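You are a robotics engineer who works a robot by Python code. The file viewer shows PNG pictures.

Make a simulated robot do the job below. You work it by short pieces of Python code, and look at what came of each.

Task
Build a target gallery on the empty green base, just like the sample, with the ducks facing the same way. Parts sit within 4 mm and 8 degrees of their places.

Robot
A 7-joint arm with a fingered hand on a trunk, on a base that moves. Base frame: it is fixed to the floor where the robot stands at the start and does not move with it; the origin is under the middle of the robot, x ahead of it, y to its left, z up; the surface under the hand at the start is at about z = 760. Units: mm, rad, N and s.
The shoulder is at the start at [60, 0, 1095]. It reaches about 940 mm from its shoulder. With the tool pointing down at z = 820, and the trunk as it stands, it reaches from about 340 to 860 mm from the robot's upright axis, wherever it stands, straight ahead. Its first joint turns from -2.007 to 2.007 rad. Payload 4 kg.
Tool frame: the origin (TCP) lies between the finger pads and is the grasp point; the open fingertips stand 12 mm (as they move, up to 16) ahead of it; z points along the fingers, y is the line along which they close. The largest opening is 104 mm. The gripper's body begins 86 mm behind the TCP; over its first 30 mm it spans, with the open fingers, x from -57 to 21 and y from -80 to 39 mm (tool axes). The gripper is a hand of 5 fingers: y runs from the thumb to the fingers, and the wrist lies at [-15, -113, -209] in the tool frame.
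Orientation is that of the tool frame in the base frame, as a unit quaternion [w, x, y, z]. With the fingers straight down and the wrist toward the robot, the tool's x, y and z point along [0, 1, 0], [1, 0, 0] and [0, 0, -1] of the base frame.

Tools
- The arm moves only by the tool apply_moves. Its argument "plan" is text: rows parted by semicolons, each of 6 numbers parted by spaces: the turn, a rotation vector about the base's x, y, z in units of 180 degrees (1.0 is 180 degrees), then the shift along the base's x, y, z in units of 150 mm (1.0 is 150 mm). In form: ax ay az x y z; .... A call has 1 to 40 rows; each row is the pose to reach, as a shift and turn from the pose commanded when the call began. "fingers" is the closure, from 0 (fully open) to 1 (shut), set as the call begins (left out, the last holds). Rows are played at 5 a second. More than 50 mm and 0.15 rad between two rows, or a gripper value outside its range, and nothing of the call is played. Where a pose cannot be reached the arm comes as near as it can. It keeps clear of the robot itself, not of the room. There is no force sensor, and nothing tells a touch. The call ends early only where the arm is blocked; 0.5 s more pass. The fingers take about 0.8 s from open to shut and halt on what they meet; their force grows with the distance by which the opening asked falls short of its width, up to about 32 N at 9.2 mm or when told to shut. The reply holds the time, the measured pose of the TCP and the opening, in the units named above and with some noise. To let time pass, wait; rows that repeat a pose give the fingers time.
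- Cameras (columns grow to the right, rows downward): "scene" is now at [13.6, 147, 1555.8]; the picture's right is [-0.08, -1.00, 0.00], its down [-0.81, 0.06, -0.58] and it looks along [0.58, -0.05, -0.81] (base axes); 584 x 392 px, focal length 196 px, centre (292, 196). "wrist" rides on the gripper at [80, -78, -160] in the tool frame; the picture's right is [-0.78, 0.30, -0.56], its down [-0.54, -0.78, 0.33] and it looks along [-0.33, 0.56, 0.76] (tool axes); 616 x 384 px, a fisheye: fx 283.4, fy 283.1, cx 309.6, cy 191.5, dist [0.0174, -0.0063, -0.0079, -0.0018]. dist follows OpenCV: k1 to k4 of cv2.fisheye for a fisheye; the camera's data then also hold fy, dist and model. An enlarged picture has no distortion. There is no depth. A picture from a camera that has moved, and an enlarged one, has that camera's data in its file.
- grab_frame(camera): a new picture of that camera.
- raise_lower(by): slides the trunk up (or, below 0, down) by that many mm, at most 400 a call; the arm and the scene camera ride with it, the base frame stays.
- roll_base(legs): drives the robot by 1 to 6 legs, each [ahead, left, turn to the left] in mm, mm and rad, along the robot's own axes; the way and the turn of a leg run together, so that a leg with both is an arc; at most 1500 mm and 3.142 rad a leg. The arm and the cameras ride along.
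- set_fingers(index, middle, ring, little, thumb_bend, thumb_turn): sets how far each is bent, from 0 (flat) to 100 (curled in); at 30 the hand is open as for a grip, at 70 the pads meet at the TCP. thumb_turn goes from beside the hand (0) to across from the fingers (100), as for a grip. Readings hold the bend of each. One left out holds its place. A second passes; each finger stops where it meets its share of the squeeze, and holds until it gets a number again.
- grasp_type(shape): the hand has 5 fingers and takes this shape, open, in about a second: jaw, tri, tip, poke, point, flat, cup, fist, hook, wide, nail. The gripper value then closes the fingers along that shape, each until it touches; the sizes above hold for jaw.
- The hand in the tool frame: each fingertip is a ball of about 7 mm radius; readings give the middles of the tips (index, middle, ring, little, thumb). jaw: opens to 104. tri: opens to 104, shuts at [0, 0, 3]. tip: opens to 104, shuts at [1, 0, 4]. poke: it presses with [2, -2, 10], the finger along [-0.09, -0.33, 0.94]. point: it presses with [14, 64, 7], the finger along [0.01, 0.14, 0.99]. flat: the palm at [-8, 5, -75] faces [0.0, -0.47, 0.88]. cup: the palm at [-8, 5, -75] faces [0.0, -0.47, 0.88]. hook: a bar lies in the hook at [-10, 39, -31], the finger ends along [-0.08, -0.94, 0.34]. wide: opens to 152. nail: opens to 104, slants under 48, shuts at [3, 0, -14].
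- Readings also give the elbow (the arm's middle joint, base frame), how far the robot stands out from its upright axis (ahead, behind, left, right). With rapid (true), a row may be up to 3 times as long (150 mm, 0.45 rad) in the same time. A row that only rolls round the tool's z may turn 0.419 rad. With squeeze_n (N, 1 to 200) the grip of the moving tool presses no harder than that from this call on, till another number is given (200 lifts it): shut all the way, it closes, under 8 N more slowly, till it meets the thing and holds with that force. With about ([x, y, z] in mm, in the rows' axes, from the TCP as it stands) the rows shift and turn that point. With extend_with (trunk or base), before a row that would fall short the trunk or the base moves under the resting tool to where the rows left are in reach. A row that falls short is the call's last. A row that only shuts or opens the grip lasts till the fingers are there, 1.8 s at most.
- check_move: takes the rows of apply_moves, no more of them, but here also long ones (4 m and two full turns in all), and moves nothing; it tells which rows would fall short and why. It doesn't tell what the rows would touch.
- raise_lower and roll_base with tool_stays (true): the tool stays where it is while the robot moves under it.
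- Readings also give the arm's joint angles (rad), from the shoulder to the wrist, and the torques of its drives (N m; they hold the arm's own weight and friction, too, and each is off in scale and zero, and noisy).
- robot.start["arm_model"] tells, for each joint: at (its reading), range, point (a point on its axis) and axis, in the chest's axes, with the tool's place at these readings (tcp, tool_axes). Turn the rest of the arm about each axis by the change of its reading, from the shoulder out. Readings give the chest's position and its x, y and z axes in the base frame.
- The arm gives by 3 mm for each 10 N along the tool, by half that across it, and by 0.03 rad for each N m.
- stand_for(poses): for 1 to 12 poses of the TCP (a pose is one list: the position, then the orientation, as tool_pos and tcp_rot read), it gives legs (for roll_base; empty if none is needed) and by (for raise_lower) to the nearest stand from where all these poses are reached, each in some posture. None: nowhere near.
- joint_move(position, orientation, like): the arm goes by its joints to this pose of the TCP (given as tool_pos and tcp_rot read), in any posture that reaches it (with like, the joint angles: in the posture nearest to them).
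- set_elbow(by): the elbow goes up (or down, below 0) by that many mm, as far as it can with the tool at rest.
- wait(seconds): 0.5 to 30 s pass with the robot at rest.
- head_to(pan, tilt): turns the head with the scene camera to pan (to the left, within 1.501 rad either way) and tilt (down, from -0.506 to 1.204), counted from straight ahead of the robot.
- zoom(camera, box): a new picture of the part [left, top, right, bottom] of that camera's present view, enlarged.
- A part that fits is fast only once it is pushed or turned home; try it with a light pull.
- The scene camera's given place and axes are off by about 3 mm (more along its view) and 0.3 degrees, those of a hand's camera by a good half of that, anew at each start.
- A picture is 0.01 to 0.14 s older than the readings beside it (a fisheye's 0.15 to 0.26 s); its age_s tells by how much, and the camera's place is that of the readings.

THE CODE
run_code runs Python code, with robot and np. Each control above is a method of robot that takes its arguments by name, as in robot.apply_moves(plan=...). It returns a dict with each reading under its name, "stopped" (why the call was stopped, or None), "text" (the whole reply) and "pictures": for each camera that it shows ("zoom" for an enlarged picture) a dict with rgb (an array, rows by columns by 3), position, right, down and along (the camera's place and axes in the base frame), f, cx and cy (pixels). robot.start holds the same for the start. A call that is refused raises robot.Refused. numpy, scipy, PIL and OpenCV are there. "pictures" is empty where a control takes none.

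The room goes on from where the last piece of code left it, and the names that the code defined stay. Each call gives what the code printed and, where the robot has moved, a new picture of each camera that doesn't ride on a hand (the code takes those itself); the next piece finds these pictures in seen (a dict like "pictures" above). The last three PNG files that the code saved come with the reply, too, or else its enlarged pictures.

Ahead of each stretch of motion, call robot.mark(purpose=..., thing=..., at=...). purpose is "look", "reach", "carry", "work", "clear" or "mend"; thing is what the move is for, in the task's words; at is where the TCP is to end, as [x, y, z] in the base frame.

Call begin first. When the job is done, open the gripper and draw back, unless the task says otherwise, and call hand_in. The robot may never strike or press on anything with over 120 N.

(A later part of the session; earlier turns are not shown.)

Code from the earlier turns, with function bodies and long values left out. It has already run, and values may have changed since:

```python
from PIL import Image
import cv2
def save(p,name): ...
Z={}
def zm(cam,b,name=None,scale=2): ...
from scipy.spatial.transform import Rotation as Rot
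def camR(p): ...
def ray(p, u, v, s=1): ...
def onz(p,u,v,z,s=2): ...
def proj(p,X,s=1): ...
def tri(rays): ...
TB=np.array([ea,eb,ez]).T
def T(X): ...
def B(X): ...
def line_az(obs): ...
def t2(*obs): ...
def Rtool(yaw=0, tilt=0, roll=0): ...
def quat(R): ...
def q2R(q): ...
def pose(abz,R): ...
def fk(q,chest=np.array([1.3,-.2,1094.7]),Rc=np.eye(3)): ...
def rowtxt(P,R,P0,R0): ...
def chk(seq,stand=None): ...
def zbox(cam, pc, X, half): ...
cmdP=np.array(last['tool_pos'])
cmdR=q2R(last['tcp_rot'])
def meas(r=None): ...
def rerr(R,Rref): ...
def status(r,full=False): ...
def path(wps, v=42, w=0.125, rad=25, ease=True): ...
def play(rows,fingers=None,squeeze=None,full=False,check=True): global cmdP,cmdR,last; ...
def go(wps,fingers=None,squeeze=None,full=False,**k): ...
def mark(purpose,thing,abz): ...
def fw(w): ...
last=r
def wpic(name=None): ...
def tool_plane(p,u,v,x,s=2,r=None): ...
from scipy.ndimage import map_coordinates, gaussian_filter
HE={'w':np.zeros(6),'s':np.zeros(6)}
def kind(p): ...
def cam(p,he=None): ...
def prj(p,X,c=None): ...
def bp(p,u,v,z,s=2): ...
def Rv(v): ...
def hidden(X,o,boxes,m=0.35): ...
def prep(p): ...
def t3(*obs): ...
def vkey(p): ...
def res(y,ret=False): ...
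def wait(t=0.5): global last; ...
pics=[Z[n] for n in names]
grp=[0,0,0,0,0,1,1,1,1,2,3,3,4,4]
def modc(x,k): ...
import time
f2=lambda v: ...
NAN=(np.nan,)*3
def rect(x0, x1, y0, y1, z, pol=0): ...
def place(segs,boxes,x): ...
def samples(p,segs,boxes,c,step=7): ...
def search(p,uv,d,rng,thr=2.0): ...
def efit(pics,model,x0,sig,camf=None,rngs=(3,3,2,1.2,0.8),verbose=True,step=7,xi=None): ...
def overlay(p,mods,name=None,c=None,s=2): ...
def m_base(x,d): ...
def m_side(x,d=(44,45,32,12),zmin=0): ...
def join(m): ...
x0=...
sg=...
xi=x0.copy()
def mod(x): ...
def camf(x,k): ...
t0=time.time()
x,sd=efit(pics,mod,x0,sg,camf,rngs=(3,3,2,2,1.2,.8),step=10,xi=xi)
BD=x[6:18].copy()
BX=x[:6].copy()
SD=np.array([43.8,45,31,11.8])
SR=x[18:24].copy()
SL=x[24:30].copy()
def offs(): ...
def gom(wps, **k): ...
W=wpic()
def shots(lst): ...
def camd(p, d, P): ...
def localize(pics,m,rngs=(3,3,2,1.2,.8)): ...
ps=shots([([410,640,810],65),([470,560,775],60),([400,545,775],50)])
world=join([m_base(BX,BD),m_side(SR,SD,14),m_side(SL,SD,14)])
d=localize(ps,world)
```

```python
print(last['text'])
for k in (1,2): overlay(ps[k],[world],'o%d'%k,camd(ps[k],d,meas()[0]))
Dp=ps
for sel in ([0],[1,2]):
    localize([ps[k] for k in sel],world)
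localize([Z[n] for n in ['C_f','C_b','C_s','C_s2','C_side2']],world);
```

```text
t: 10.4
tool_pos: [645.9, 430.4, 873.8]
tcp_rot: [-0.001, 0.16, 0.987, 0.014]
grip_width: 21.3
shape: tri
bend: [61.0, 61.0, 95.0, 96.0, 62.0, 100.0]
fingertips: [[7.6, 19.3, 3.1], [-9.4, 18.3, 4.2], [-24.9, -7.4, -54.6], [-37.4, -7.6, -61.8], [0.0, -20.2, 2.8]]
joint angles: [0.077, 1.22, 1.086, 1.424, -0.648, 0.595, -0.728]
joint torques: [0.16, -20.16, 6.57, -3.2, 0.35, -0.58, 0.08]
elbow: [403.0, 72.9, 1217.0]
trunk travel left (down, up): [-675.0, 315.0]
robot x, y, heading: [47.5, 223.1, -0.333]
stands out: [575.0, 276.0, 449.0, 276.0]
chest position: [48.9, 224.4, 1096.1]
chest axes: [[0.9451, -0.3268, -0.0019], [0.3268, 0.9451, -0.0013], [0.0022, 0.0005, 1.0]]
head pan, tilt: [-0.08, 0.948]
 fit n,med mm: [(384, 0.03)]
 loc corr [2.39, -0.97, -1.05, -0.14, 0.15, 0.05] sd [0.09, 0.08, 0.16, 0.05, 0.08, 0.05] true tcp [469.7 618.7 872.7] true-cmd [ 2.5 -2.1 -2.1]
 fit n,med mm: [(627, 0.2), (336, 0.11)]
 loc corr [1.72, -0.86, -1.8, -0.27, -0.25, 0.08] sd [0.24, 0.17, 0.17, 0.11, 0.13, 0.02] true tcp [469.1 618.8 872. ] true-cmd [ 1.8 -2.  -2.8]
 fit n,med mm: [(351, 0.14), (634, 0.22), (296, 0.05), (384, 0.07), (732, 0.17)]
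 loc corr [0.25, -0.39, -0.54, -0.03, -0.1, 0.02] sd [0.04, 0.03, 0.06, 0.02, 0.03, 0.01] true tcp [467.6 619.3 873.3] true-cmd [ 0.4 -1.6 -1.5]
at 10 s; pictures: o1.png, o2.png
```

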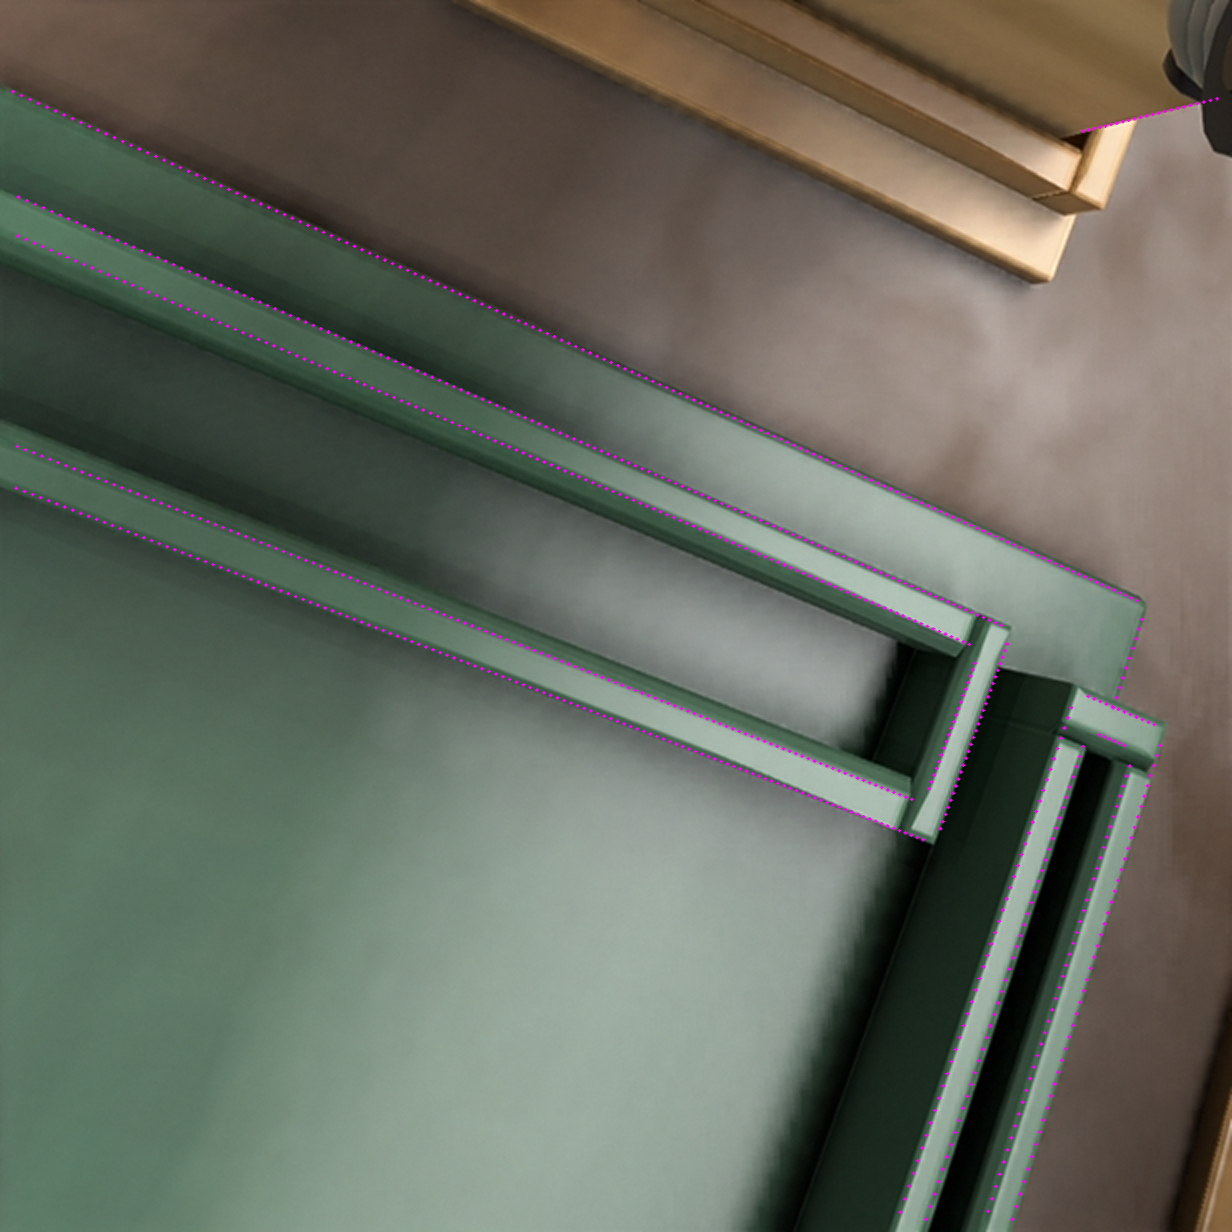

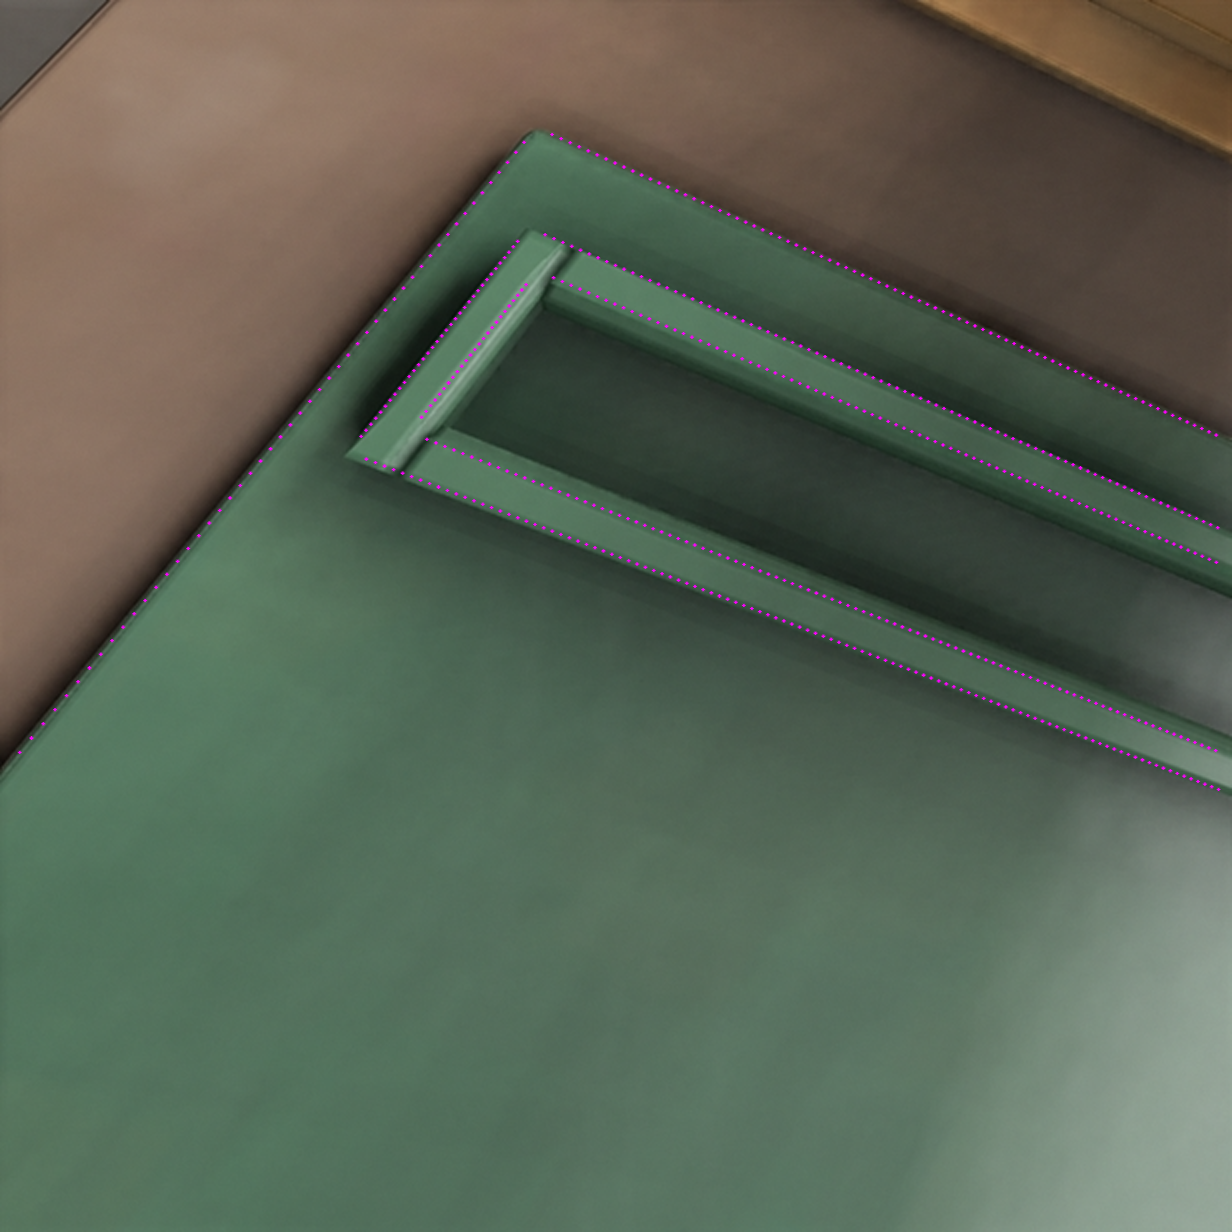

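```python
CT=np.array([[-0.7767,0.2955,-0.5563],[-0.5338,-0.7777,0.332],[-0.3345,0.5549,0.7617]]).T
U,_,Vt=np.linalg.svd(CT);CT=U@Vt;CO=np.array([80,-77.2,-160.2])
def tcp_of(p,d=None):
    # tool pose (table position, table-axes rotation) from the picture's camera data, with correction d
    R=TB.T@camR(p);U,_,Vt=np.linalg.svd(R);R=U@Vt@CT.T;P=T(p['position'])-R@CO
    if d is not None: return P+d[:3],Rv(d[3:6])@R
    return P,R
def localize(pics,m,rngs=(3,3,2,1.2,.8),d0=None):
    P,R=tcp_of(pics[0])
    d,sd=efit(pics,lambda x:m,np.zeros(6),[2,2,2,.25,.25,.25],lambda x,k:camd(pics[k],x,P),rngs=rngs,xi=d0)
    print(' loc corr',f2(d),'true tcp',P+d[:3],'true-cmd',P+d[:3]-T(cmdP),'rot',f2(Rot.from_matrix(Rv(d[3:])@R@(TB.T@cmdR).T).as_rotvec(degrees=True)));return d
def hold(n=1): return [(cmdP,cmdR)]*n
play(hold(1),fingers=1,squeeze=20,full=True)
status(wait(),True)
ps=shots([([410,640,810],65),([470,560,775],60),([400,545,775],50),([460,619,870],55)])
worldL=join([m_base(BX,BD),m_side(SL,SD,14)])
d=localize(ps,worldL);P,R=tcp_of(ps[0])
xs,sd=efit(ps,lambda x:m_side(x,SD,14),SR,[2,2,2,2,2,2],lambda x,k:camd(ps[k],d,P));print(f2(xs),f2(xs-SR))
overlay(ps[3],[m_side(xs,SD,14)],'o0',camd(ps[3],d,P));
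```

```text
t 11.6 pos [467.5 619.6 873.6] off [ 0.3 -1.2 -1.2] rot off [-0.15, 0.22, 0.05] w 6.3 stopped None
 tips [[8.9, 10.1, 4.3], [-8.9, 9.8, 3.4], [-25.7, -7.5, -57.8], [-35.2, -8.0, -64.8], [-0.1, -11.1, 2.8]] bend [67.0, 68.0, 97.0, 98.0, 67.0, 100.0] 
 q [0.077, 1.22, 1.086, 1.424, -0.648, 0.595, -0.728] tq [0.17, -20.3, 6.95, -3.26, 0.44, -0.64, 0.08] elbow [ 356.3  202.  1217. ]
t 12.1 pos [467.4 619.6 873.7] off [ 0.2 -1.3 -1.1] rot off [0.1, 0.14, 0.16] w 5.5 stopped None
 tips [[8.9, 10.1, 4.3], [-8.9, 9.8, 3.4], [-25.4, -6.6, -61.7], [-35.6, -6.3, -68.2], [-0.1, -11.1, 2.8]] bend [67.0, 68.0, 100.0, 100.0, 67.0, 100.0] 
 q [0.077, 1.22, 1.086, 1.424, -0.648, 0.595, -0.728] tq [0.05, -20.17, 6.83, -3.38, 0.42, -0.55, 0.05] elbow [ 356.3  202.  1217. ]
 fit n,med mm: [(159, 0.1), (616, 0.23), (338, 0.16), (25, 0.24)]
 loc corr [2.38, -1.69, -1.13, 0.28, 0.2, 0.15] true tcp [469.5 619.5 873.8] true-cmd [ 2.3 -1.3 -1. ] rot [0.39, 0.34, 0.25]
 fit n,med mm: [(227, 0.05), (13, 0.06), (220, 0.04)]
[430.57, 618.38, 765.4, -0.77, 0.15, 1.62] [0.46, -0.14, -0.12, -0.75, 0.05, 0.87]
at 12 s; pictures: scene, o0.png
```

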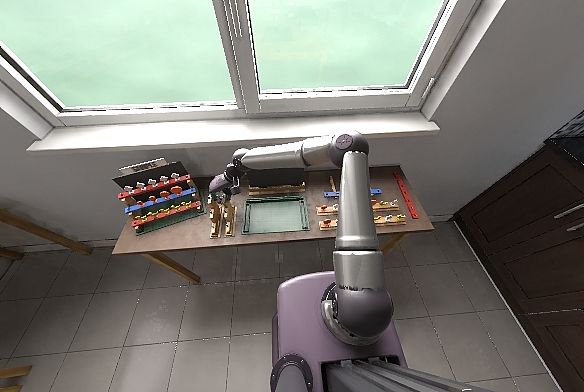

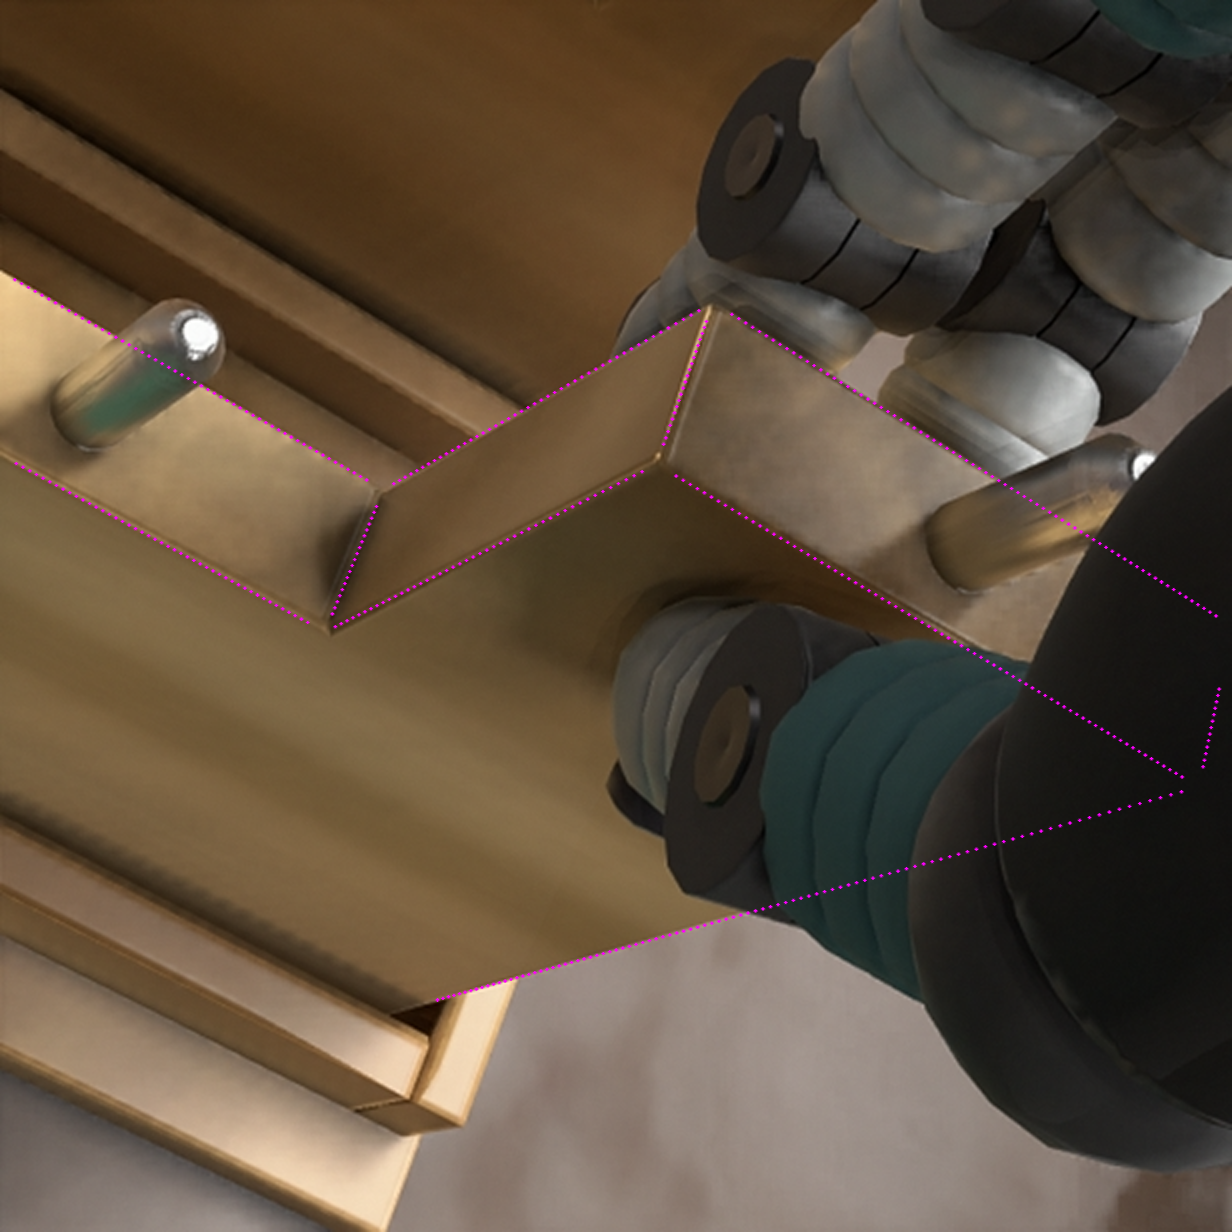

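```python
def H(P,R): M=np.eye(4);M[:3,:3]=R;M[:3,3]=P;return M
def Hx(x): return H(x[:3],Rv(x[3:6]))
def xH(M): return np.r_[M[:3,3],Rot.from_matrix(M[:3,:3]).as_rotvec(degrees=True)]
inv=np.linalg.inv
def Hcmd(): return H(T(cmdP),TB.T@cmdR)
def wp(M,dz=0,da=0,db=0): return (M[:3,3]+[da,db,dz],TB@M[:3,:3])
def onbase(x): return Hx(BX)@Hx(np.array(x,float))
Tt=H(*tcp_of(ps[0],d))
def cmd_for(Mpart_now,Mpart_goal):
    # commanded pose that takes the part from where it is to the goal
    return Mpart_goal@inv(Mpart_now)@Hcmd()
INH=inv(Tt)@Hx(xs)
goal=onbase([0,-BD[0],0,0,0,0]);print(xH(goal))
Mc=cmd_for(Hx(xs),goal);print(Mc[:3,3],rerr(TB@Mc[:3,:3],Rtool(90)))
mark('carry','stepped side',Mc[:3,3])
go([wp(Hcmd(),42),wp(Mc,42),wp(Mc,24)],v=35,rad=18)
status(wait(),True)
def look(views,statics,partf,name='o',show=(0,),sig=(3,3,3,3,3,3),rngs=(3,3,2,1.2,.8)):
    # localize the hand on the static models, then fit the held part; returns its pose
    global ps,dloc,Tt,INH
    ps=shots(views);P,R=tcp_of(ps[0])
    guess=xH(H(P,R)@INH);xs,sd=efit(ps,partf,guess,sig,rngs=rngs)
    INH_new=inv(H(P,R))@Hx(xs);print(' in-hand change',f2(xs-guess),'sd',f2(sd));INH=INH_new
    st=(statics[0],statics[1]+partf(xs)[1])
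    dloc=localize(ps,st);Tt=H(*tcp_of(ps[0],dloc));xs=xH(Tt@INH);print(' part',f2(xs))
    for k in show: overlay(ps[k],[statics,partf(xs)],name+str(k),camd(ps[k],dloc,P))
    return xs
xs=look([([400,288,800],55),([480,288,790],55),([440,288,860],60),([420,270,780],110)],m_base(BX,BD),lambda x:m_side(x,SD),show=(0,1,3))
print('goal',f2(xH(goal)))
```

```text
[439.  288.3 767.4   0.    0.   -0.1]
[475.4 288.2 876.9] [ 2.5 -0.  -0.9]
t 16.2 pos [474.4 285.2 900.6] off [-1.  -3.  -0.3] rot off [-0.01, -0.14, 0.15] w 5.4 stopped None
t 16.7 pos [474.4 285.2 900.6] off [-1.  -3.  -0.3] rot off [-0.01, -0.14, 0.15] w 5.4 stopped None
 tips [[8.9, 10.1, 4.3], [-8.9, 9.8, 3.4], [-25.4, -5.0, -65.2], [-35.9, -6.0, -71.3], [-0.1, -11.1, 2.8]] bend [67.0, 68.0, 100.0, 100.0, 67.0, 100.0] 
 q [0.951, 1.232, 1.295, 1.707, -0.581, 0.909, -1.225] tq [0.24, -16.68, 7.2, -2.31, 0.79, -0.31, 0.05] elbow [ 222.8  -41.7 1208.7]
 fit n,med mm: [(216, 0.11), (327, 0.08), (339, 0.09), (138, 0.14)]
 in-hand change [2.58, -0.77, 0.35, 0.24, -1.86, 0.6] sd [0.05, 0.05, 0.16, 0.03, 0.05, 0.03]
 fit n,med mm: [(278, 0.09), (265, 0.11), (252, 0.14), (165, 0.25)]
 loc corr [0.53, -0.43, -0.28, 0.26, -0.06, -0.15] true tcp [475.9 284.5 900.7] true-cmd [ 0.5 -3.7 -0.2] rot [0.31, -0.2, 0.09]
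 part [440.84, 285.14, 792.17, 0.15, -2.39, 0.32]
goal [438.97, 288.33, 767.35, 0.0, 0.0, -0.1]
at 17 s; pictures: scene, o0.png, o1.png, o3.png
```

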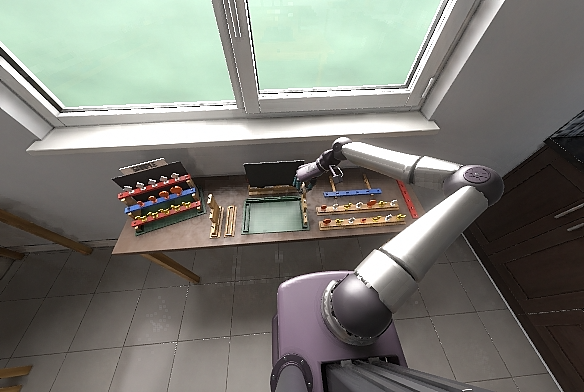

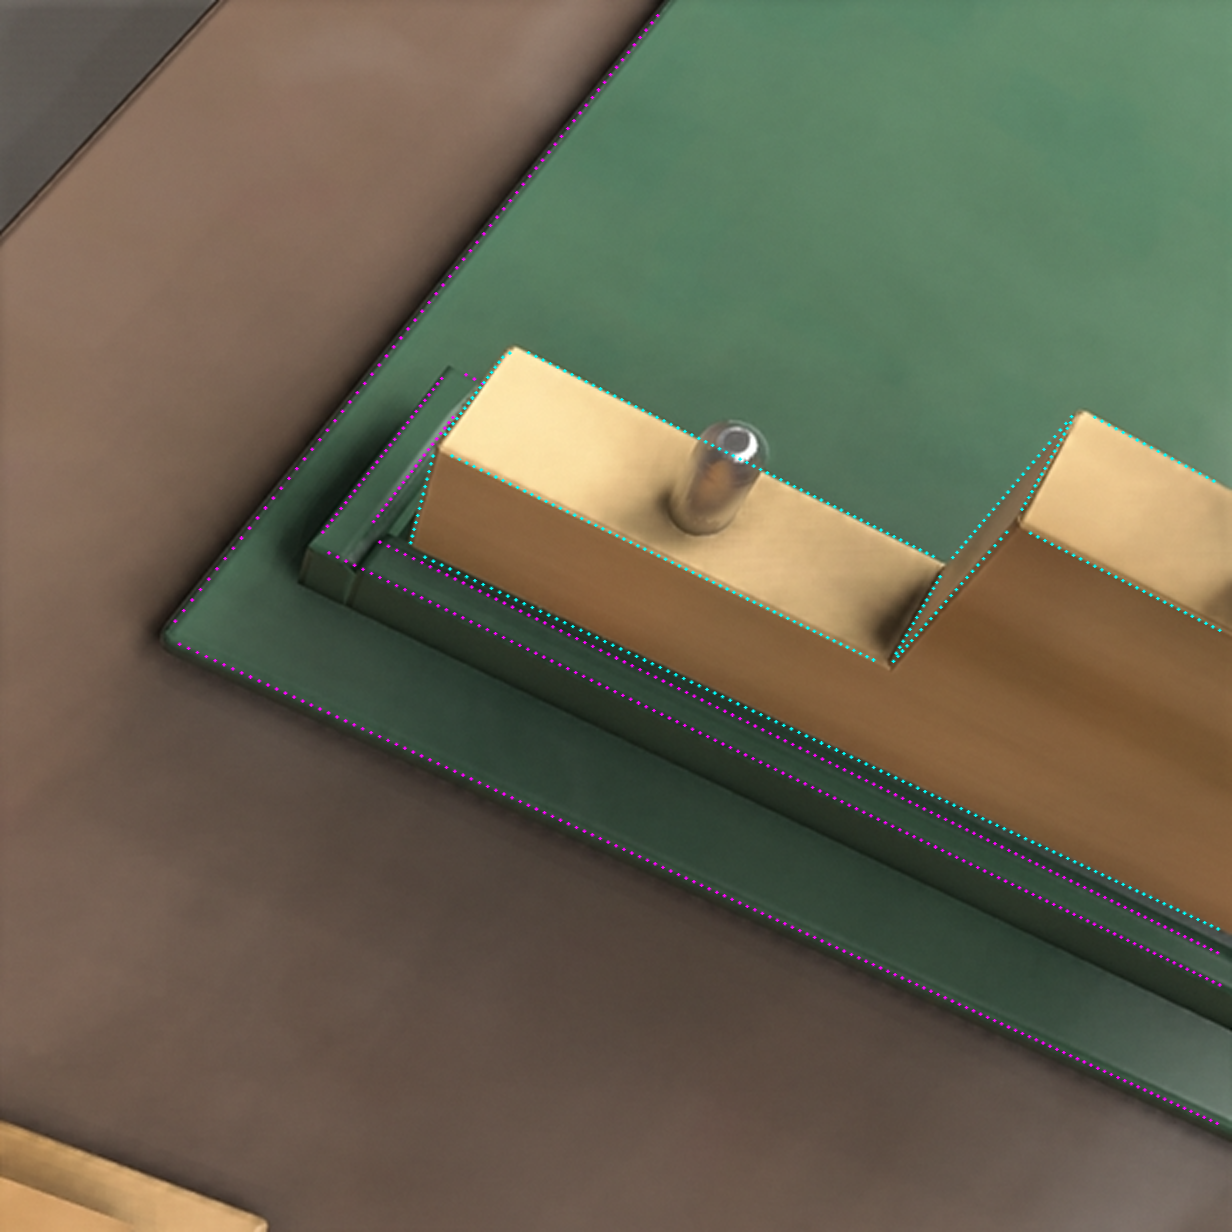

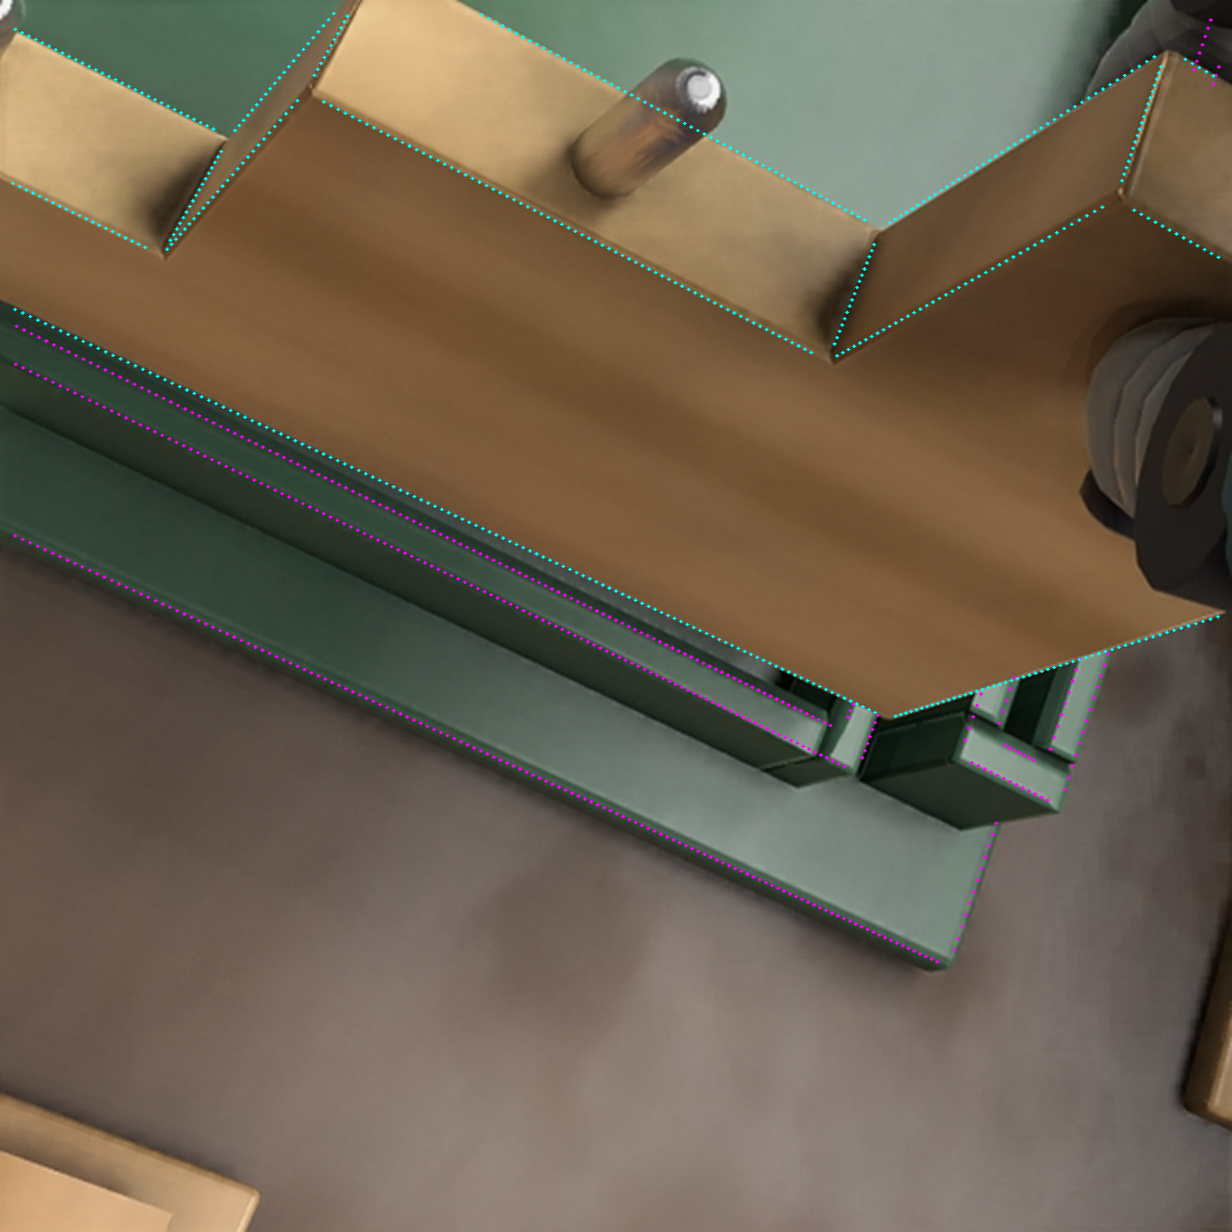

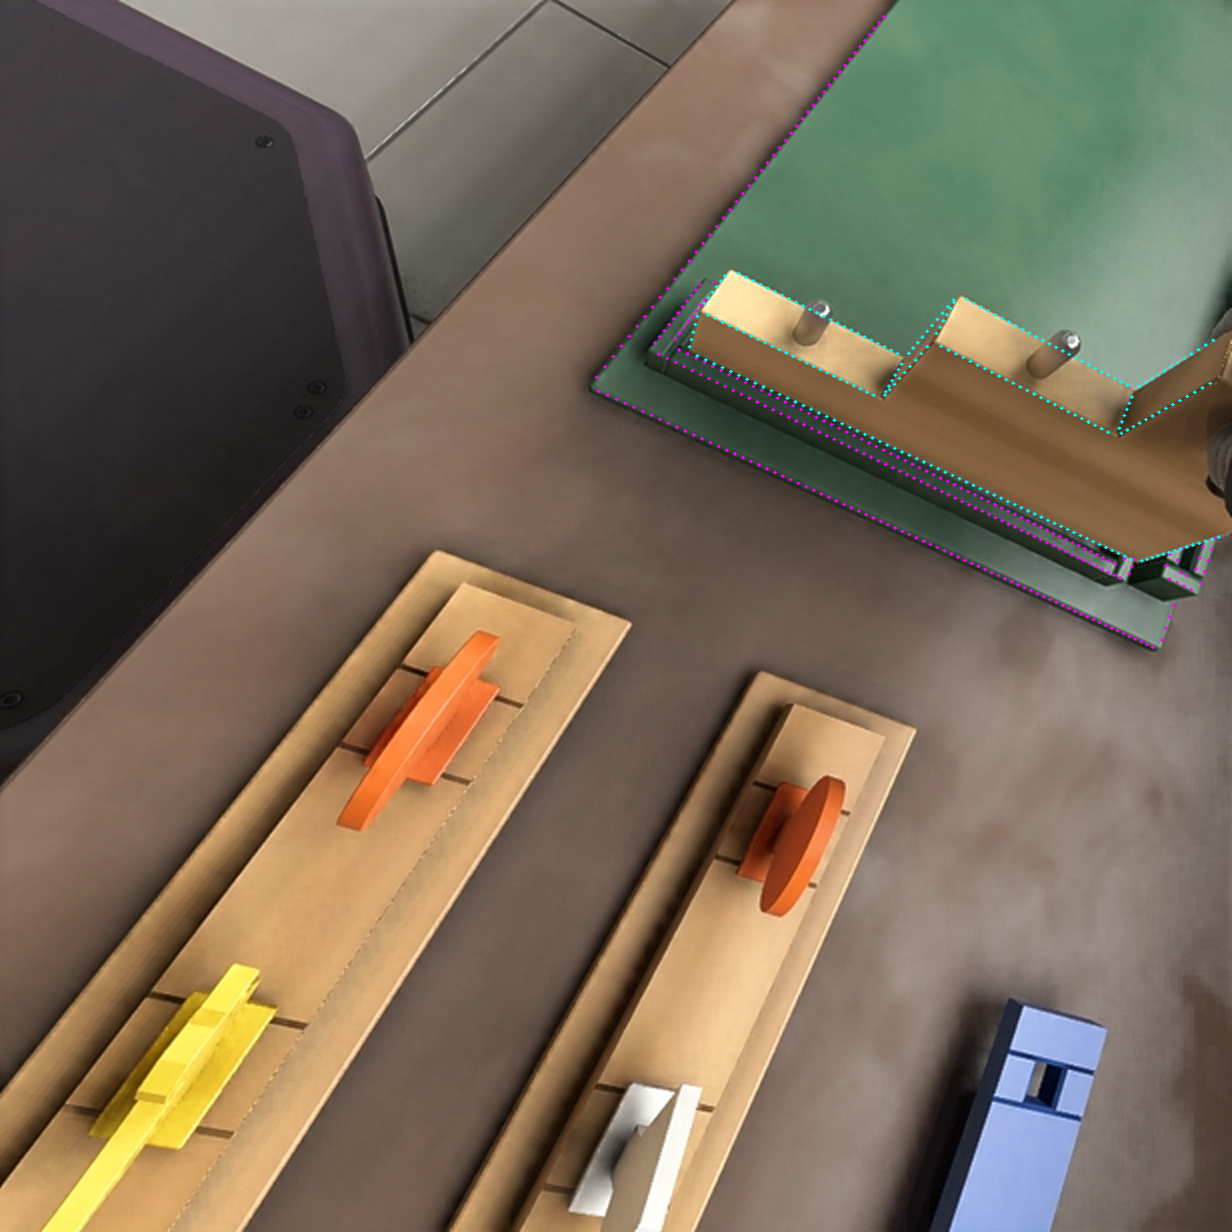

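```python
P,R=tcp_of(ps[0])
x_,sd=efit(ps,lambda x:m_side(x[:6],x[6:]),np.r_[xs,SD],[3]*6+[0,1,2,.3],lambda x,k:camd(ps[k],dloc,P));print(f2(x_),f2(sd))
Z['rackview']=ps[3]
Mc=cmd_for(Hx(xs),goal)
go([wp(Mc,19)],v=8,w=0.03)
status(wait())
xs=look([([400,288,800],55),([480,288,790],55),([440,288,860],60)],m_base(BX,BD),lambda x:m_side(x,SD),show=(1,))
print('err',f2(xs-xH(goal)))
```

```text
fit n,med mm: [(216, 0.03), (326, 0.03), (340, 0.03), (136, 0.1)]
[440.72, 285.13, 792.55, 0.0, -2.22, 0.16, 43.8, 45.47, 29.69, 11.81] [0.07, 0.1, 0.34, 0.1, 0.08, 0.03, 0.0, 0.18, 0.26, 0.04]
t 17.9 pos [477.8 290.2 893.7] off [-0.2 -1.2  0.2] rot off [0.1, -0.09, 0.02] w 5.4 stopped None
t 18.4 pos [477.7 290.4 893.7] off [-0.4 -1.1  0.2] rot off [0.1, -0.09, 0.02] w 5.4 stopped None
 fit n,med mm: [(218, 0.08), (302, 0.08), (342, 0.1)]
 in-hand change [0.03, 0.55, 0.01, -0.01, -0.08, -0.79] sd [0.05, 0.05, 0.17, 0.03, 0.05, 0.03]
 fit n,med mm: [(269, 0.07), (280, 0.09), (276, 0.08)]
 loc corr [2.05, -1.8, -1.07, 0.44, -0.19, -0.12] true tcp [478.5 288.4 893.7] true-cmd [ 0.4 -3.1  0.3] rot [0.63, -0.22, 0.02]
 part [438.98, 290.2, 786.79, 0.3, -0.1, -0.95]
err [0.01, 1.87, 19.44, 0.3, -0.1, -0.84]
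at 18 s; pictures: scene, o1.png
```

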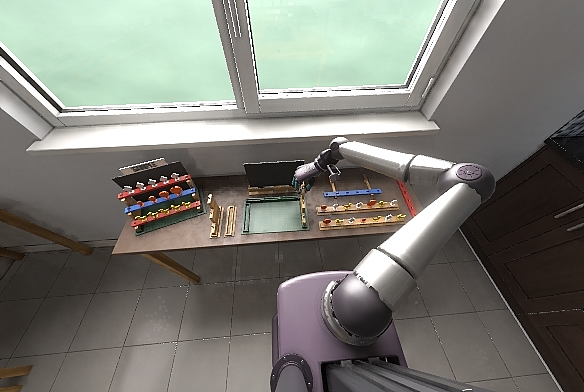

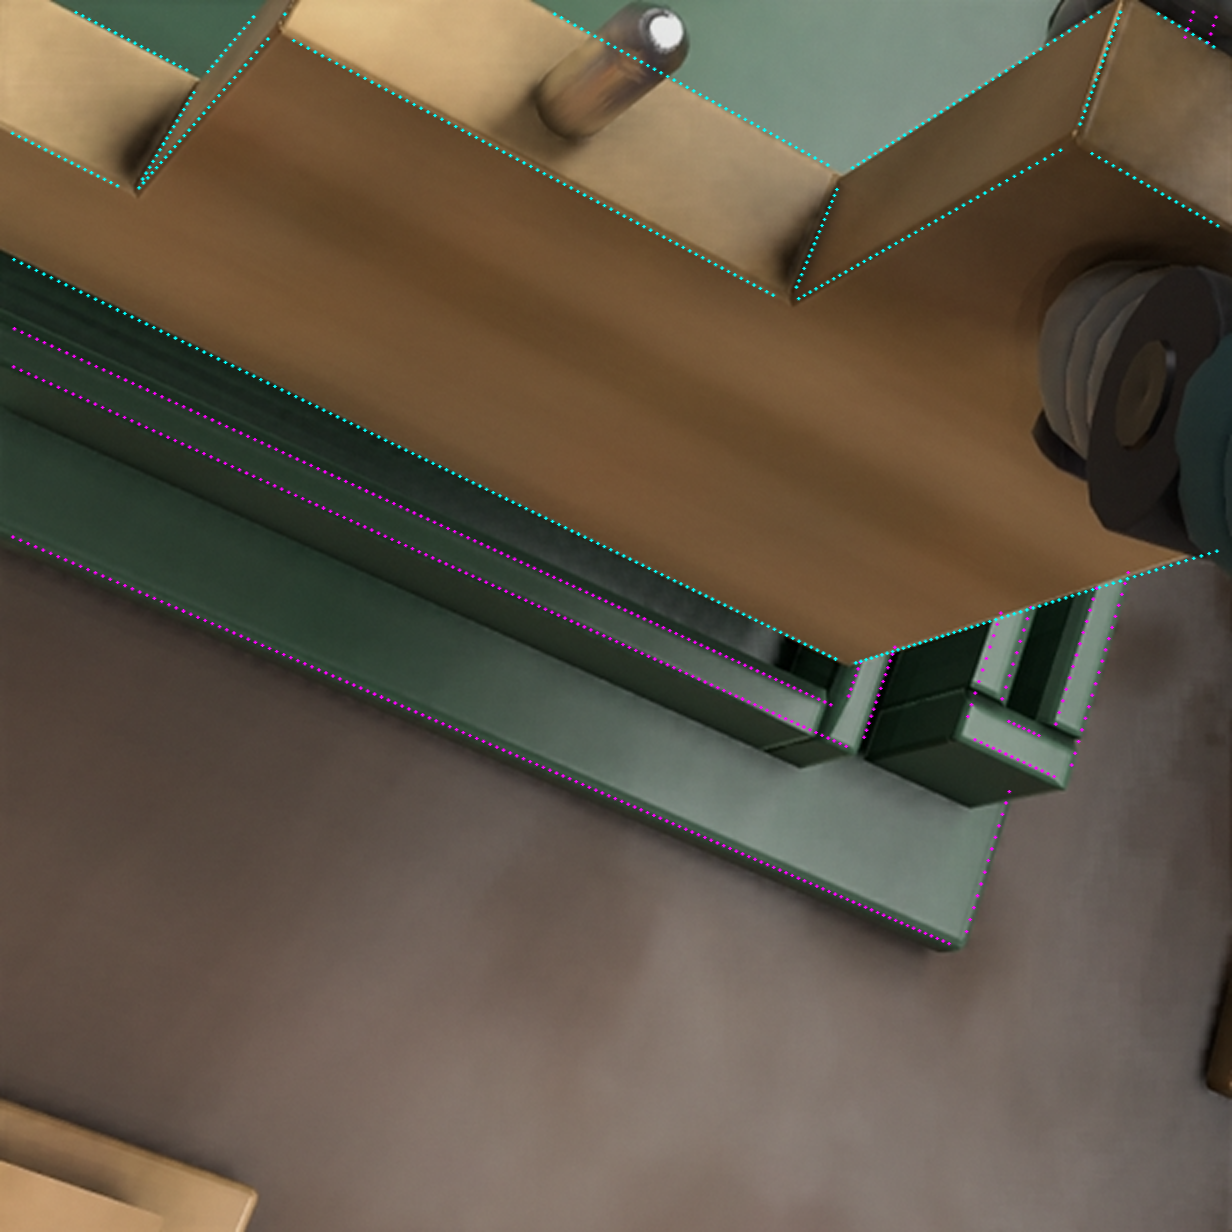

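```python
SD=np.array([43.8,45.4,29.8,11.8])
xs=look([([400,288,800],55),([480,288,790],55),([440,288,860],60)],m_base(BX,BD),lambda x:m_side(x,SD),show=(0,))
print('err',f2(xs-xH(goal)))
```

```text
fit n,med mm: [(218, 0.02), (301, 0.04), (341, 0.04)]
 in-hand change [-0.05, 0.11, 0.01, -0.16, 0.11, -0.2] sd [0.05, 0.05, 0.16, 0.03, 0.05, 0.03]
 fit n,med mm: [(270, 0.07), (281, 0.08), (276, 0.08)]
 loc corr [2.04, -1.79, -1.07, 0.43, -0.19, -0.12] true tcp [478.4 288.4 893.8] true-cmd [ 0.4 -3.   0.3] rot [0.62, -0.23, 0.03]
 part [438.93, 290.31, 786.81, 0.14, 0.01, -1.15]
err [-0.04, 1.97, 19.46, 0.14, 0.01, -1.04]
at 18 s; pictures: o0.png
```

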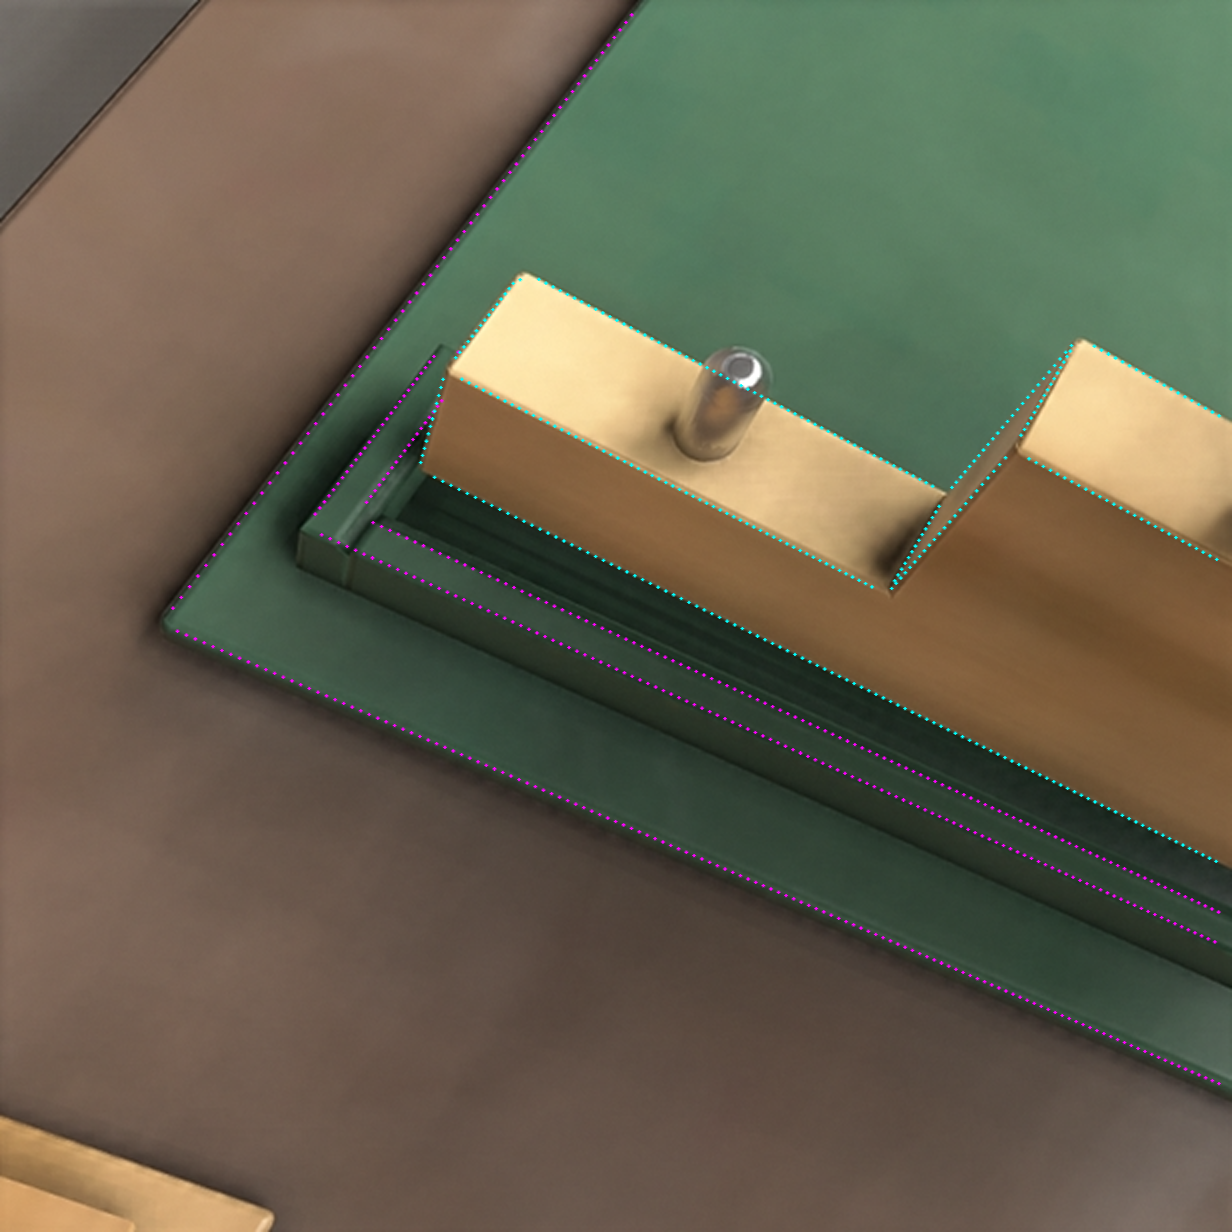

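```python
Mc=cmd_for(Hx(xs),goal)
go([wp(Mc,17.5),wp(Mc,9)],v=6,w=0.02,rad=1.5)
status(wait())
xs=look([([400,288,790],55),([480,288,780],55),([440,288,850],60)],m_base(BX,BD),lambda x:m_side(x,SD,8),show=(0,))
print('err',f2(xs-xH(goal)))
```

```text
t 19.9 pos [477.8 288.7 883.4] off [-0.2 -1.8  0.4] rot off [0.22, 0.13, 0.03] w 5.4 stopped None
t 20.4 pos [477.8 288.7 883.3] off [-0.2 -1.8  0.3] rot off [0.24, 0.01, 0.03] w 5.4 stopped None
 fit n,med mm: [(158, 0.03), (242, 0.07), (263, 0.05)]
 in-hand change [-0.18, -0.07, 0.02, -0.07, 0.11, -0.01] sd [0.06, 0.06, 0.21, 0.07, 0.07, 0.05]
 fit n,med mm: [(271, 0.06), (287, 0.07), (273, 0.06)]
 loc corr [2.36, -0.75, -1.03, 0.59, -0.23, -0.18] true tcp [478.8 287.3 882. ] true-cmd [ 0.7 -3.2 -1.1] rot [0.75, -0.21, -0.11]
 part [439.06, 288.43, 775.05, 0.06, 0.12, -0.25]
err [0.09, 0.1, 7.7, 0.06, 0.12, -0.15]
at 20 s; pictures: scene, o0.png
```

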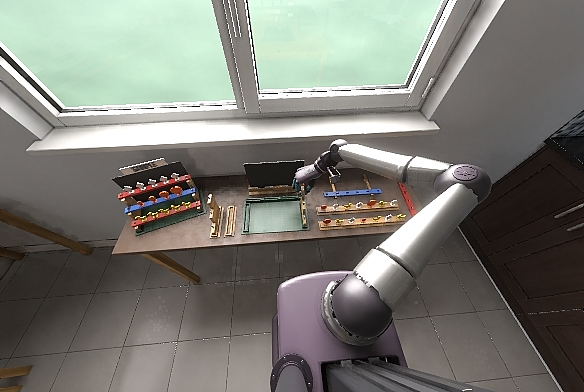

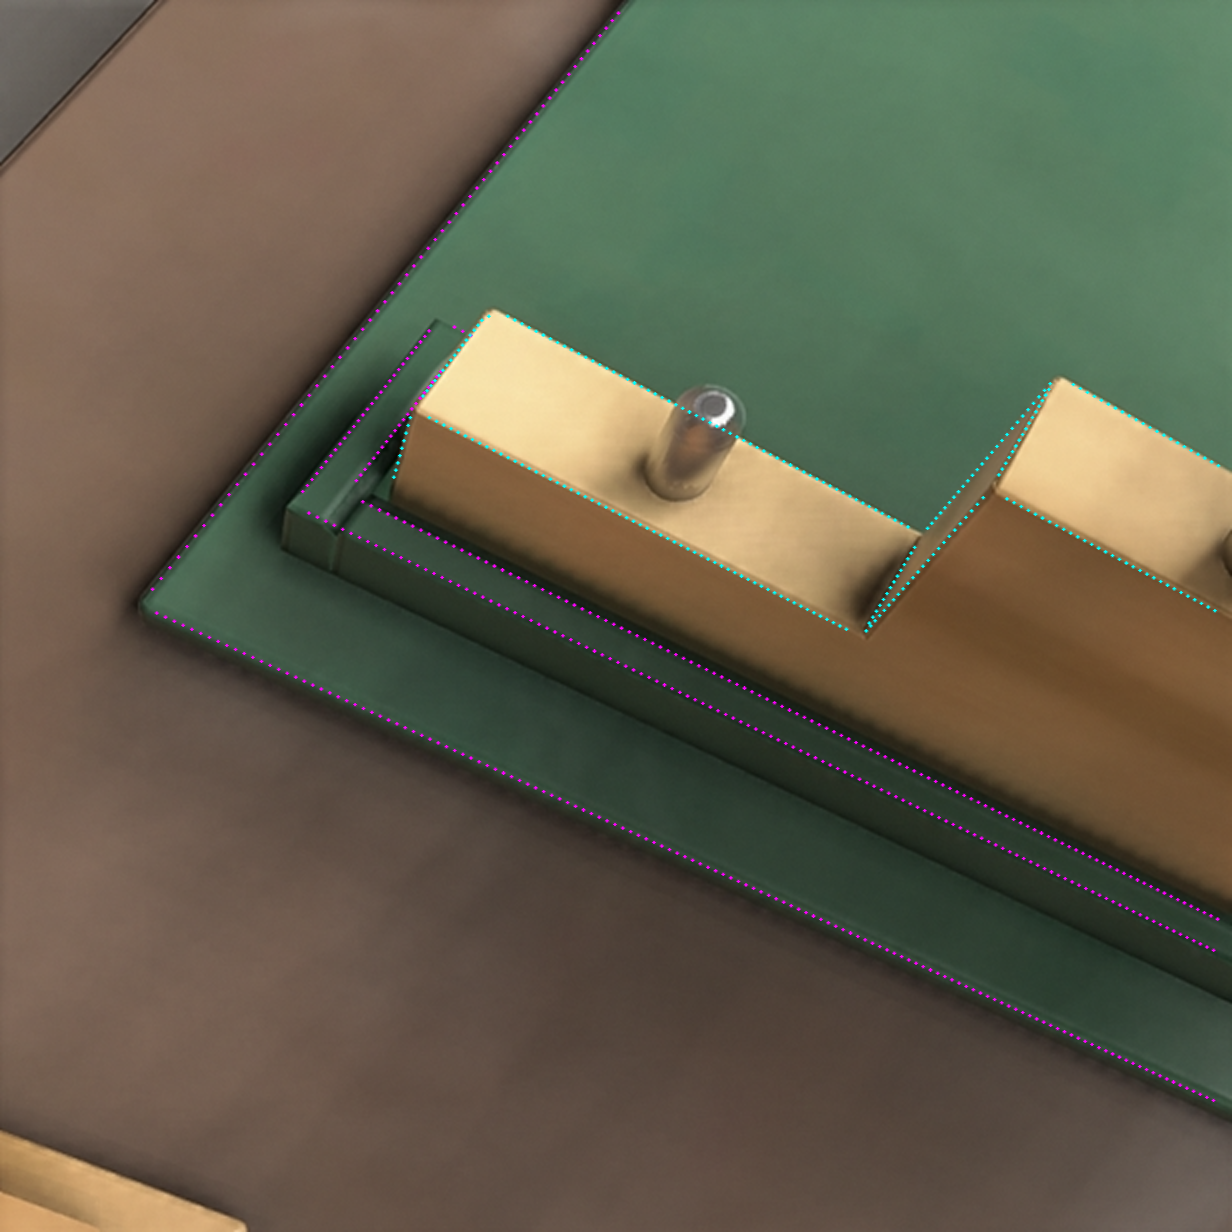

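```python
print(last['joint torques'])
go([wp(Hcmd(),-10)],v=5,full=True)
status(wait(),True)
xs=look([([400,288,790],55),([480,288,780],55),([440,288,850],60)],m_base(BX,BD),lambda x:m_side(x,SD,16),show=(0,))
print('err',f2(xs-xH(goal)))
```

```text
[0.26, -17.35, 7.23, -1.91, 0.84, -0.21, 0.05]
t 21.4 pos [476.3 289.7 875.5] off [-1.7 -0.7  2.5] rot off [0.13, -0.01, 0.15] w 6.6 stopped None
 tips [[7.3, 10.3, 4.1], [-8.4, 9.5, 3.6], [-25.0, -4.1, -65.0], [-35.9, -6.0, -71.3], [-0.1, -11.1, 2.8]] bend [68.0, 69.0, 100.0, 100.0, 67.0, 100.0] 
 q [0.899, 1.279, 1.244, 1.658, -0.586, 0.923, -1.236] tq [-0.44, -15.18, 4.44, -2.59, -0.14, -0.69, -0.14] elbow [ 239.6  -34.  1196.8]
t 21.9 pos [476.4 289.6 875.3] off [-1.6 -0.8  2.3] rot off [0.23, 0.12, 0.26] w 6.9 stopped None
 tips [[7.3, 10.3, 4.1], [-8.4, 9.5, 3.6], [-25.0, -4.1, -65.0], [-35.9, -6.0, -71.3], [-0.1, -11.1, 2.8]] bend [68.0, 69.0, 100.0, 100.0, 67.0, 100.0] 
 q [0.897, 1.279, 1.243, 1.656, -0.586, 0.925, -1.236] tq [-0.08, -15.8, 4.52, -2.49, -0.26, -0.78, -0.14] elbow [ 241.3  -34.6 1197.6]
 fit n,med mm: [(159, 0.03), (240, 0.06), (261, 0.05)]
 in-hand change [0.91, -1.1, 0.83, -0.65, -0.34, -0.09] sd [0.06, 0.06, 0.2, 0.07, 0.06, 0.05]
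 fit n,med mm: [(275, 0.04), (294, 0.05), (266, 0.06)]
 loc corr [1.72, -1.24, -0.62, 0.47, -0.26, -0.26] true tcp [478.1 288.4 875.3] true-cmd [ 0.1 -2.   2.3] rot [0.72, -0.13, 0.05]
 part [439.14, 288.29, 769.25, -0.62, -0.15, -0.18]
err [0.16, -0.04, 1.9, -0.62, -0.15, -0.08]
at 22 s; pictures: scene, o0.png
```

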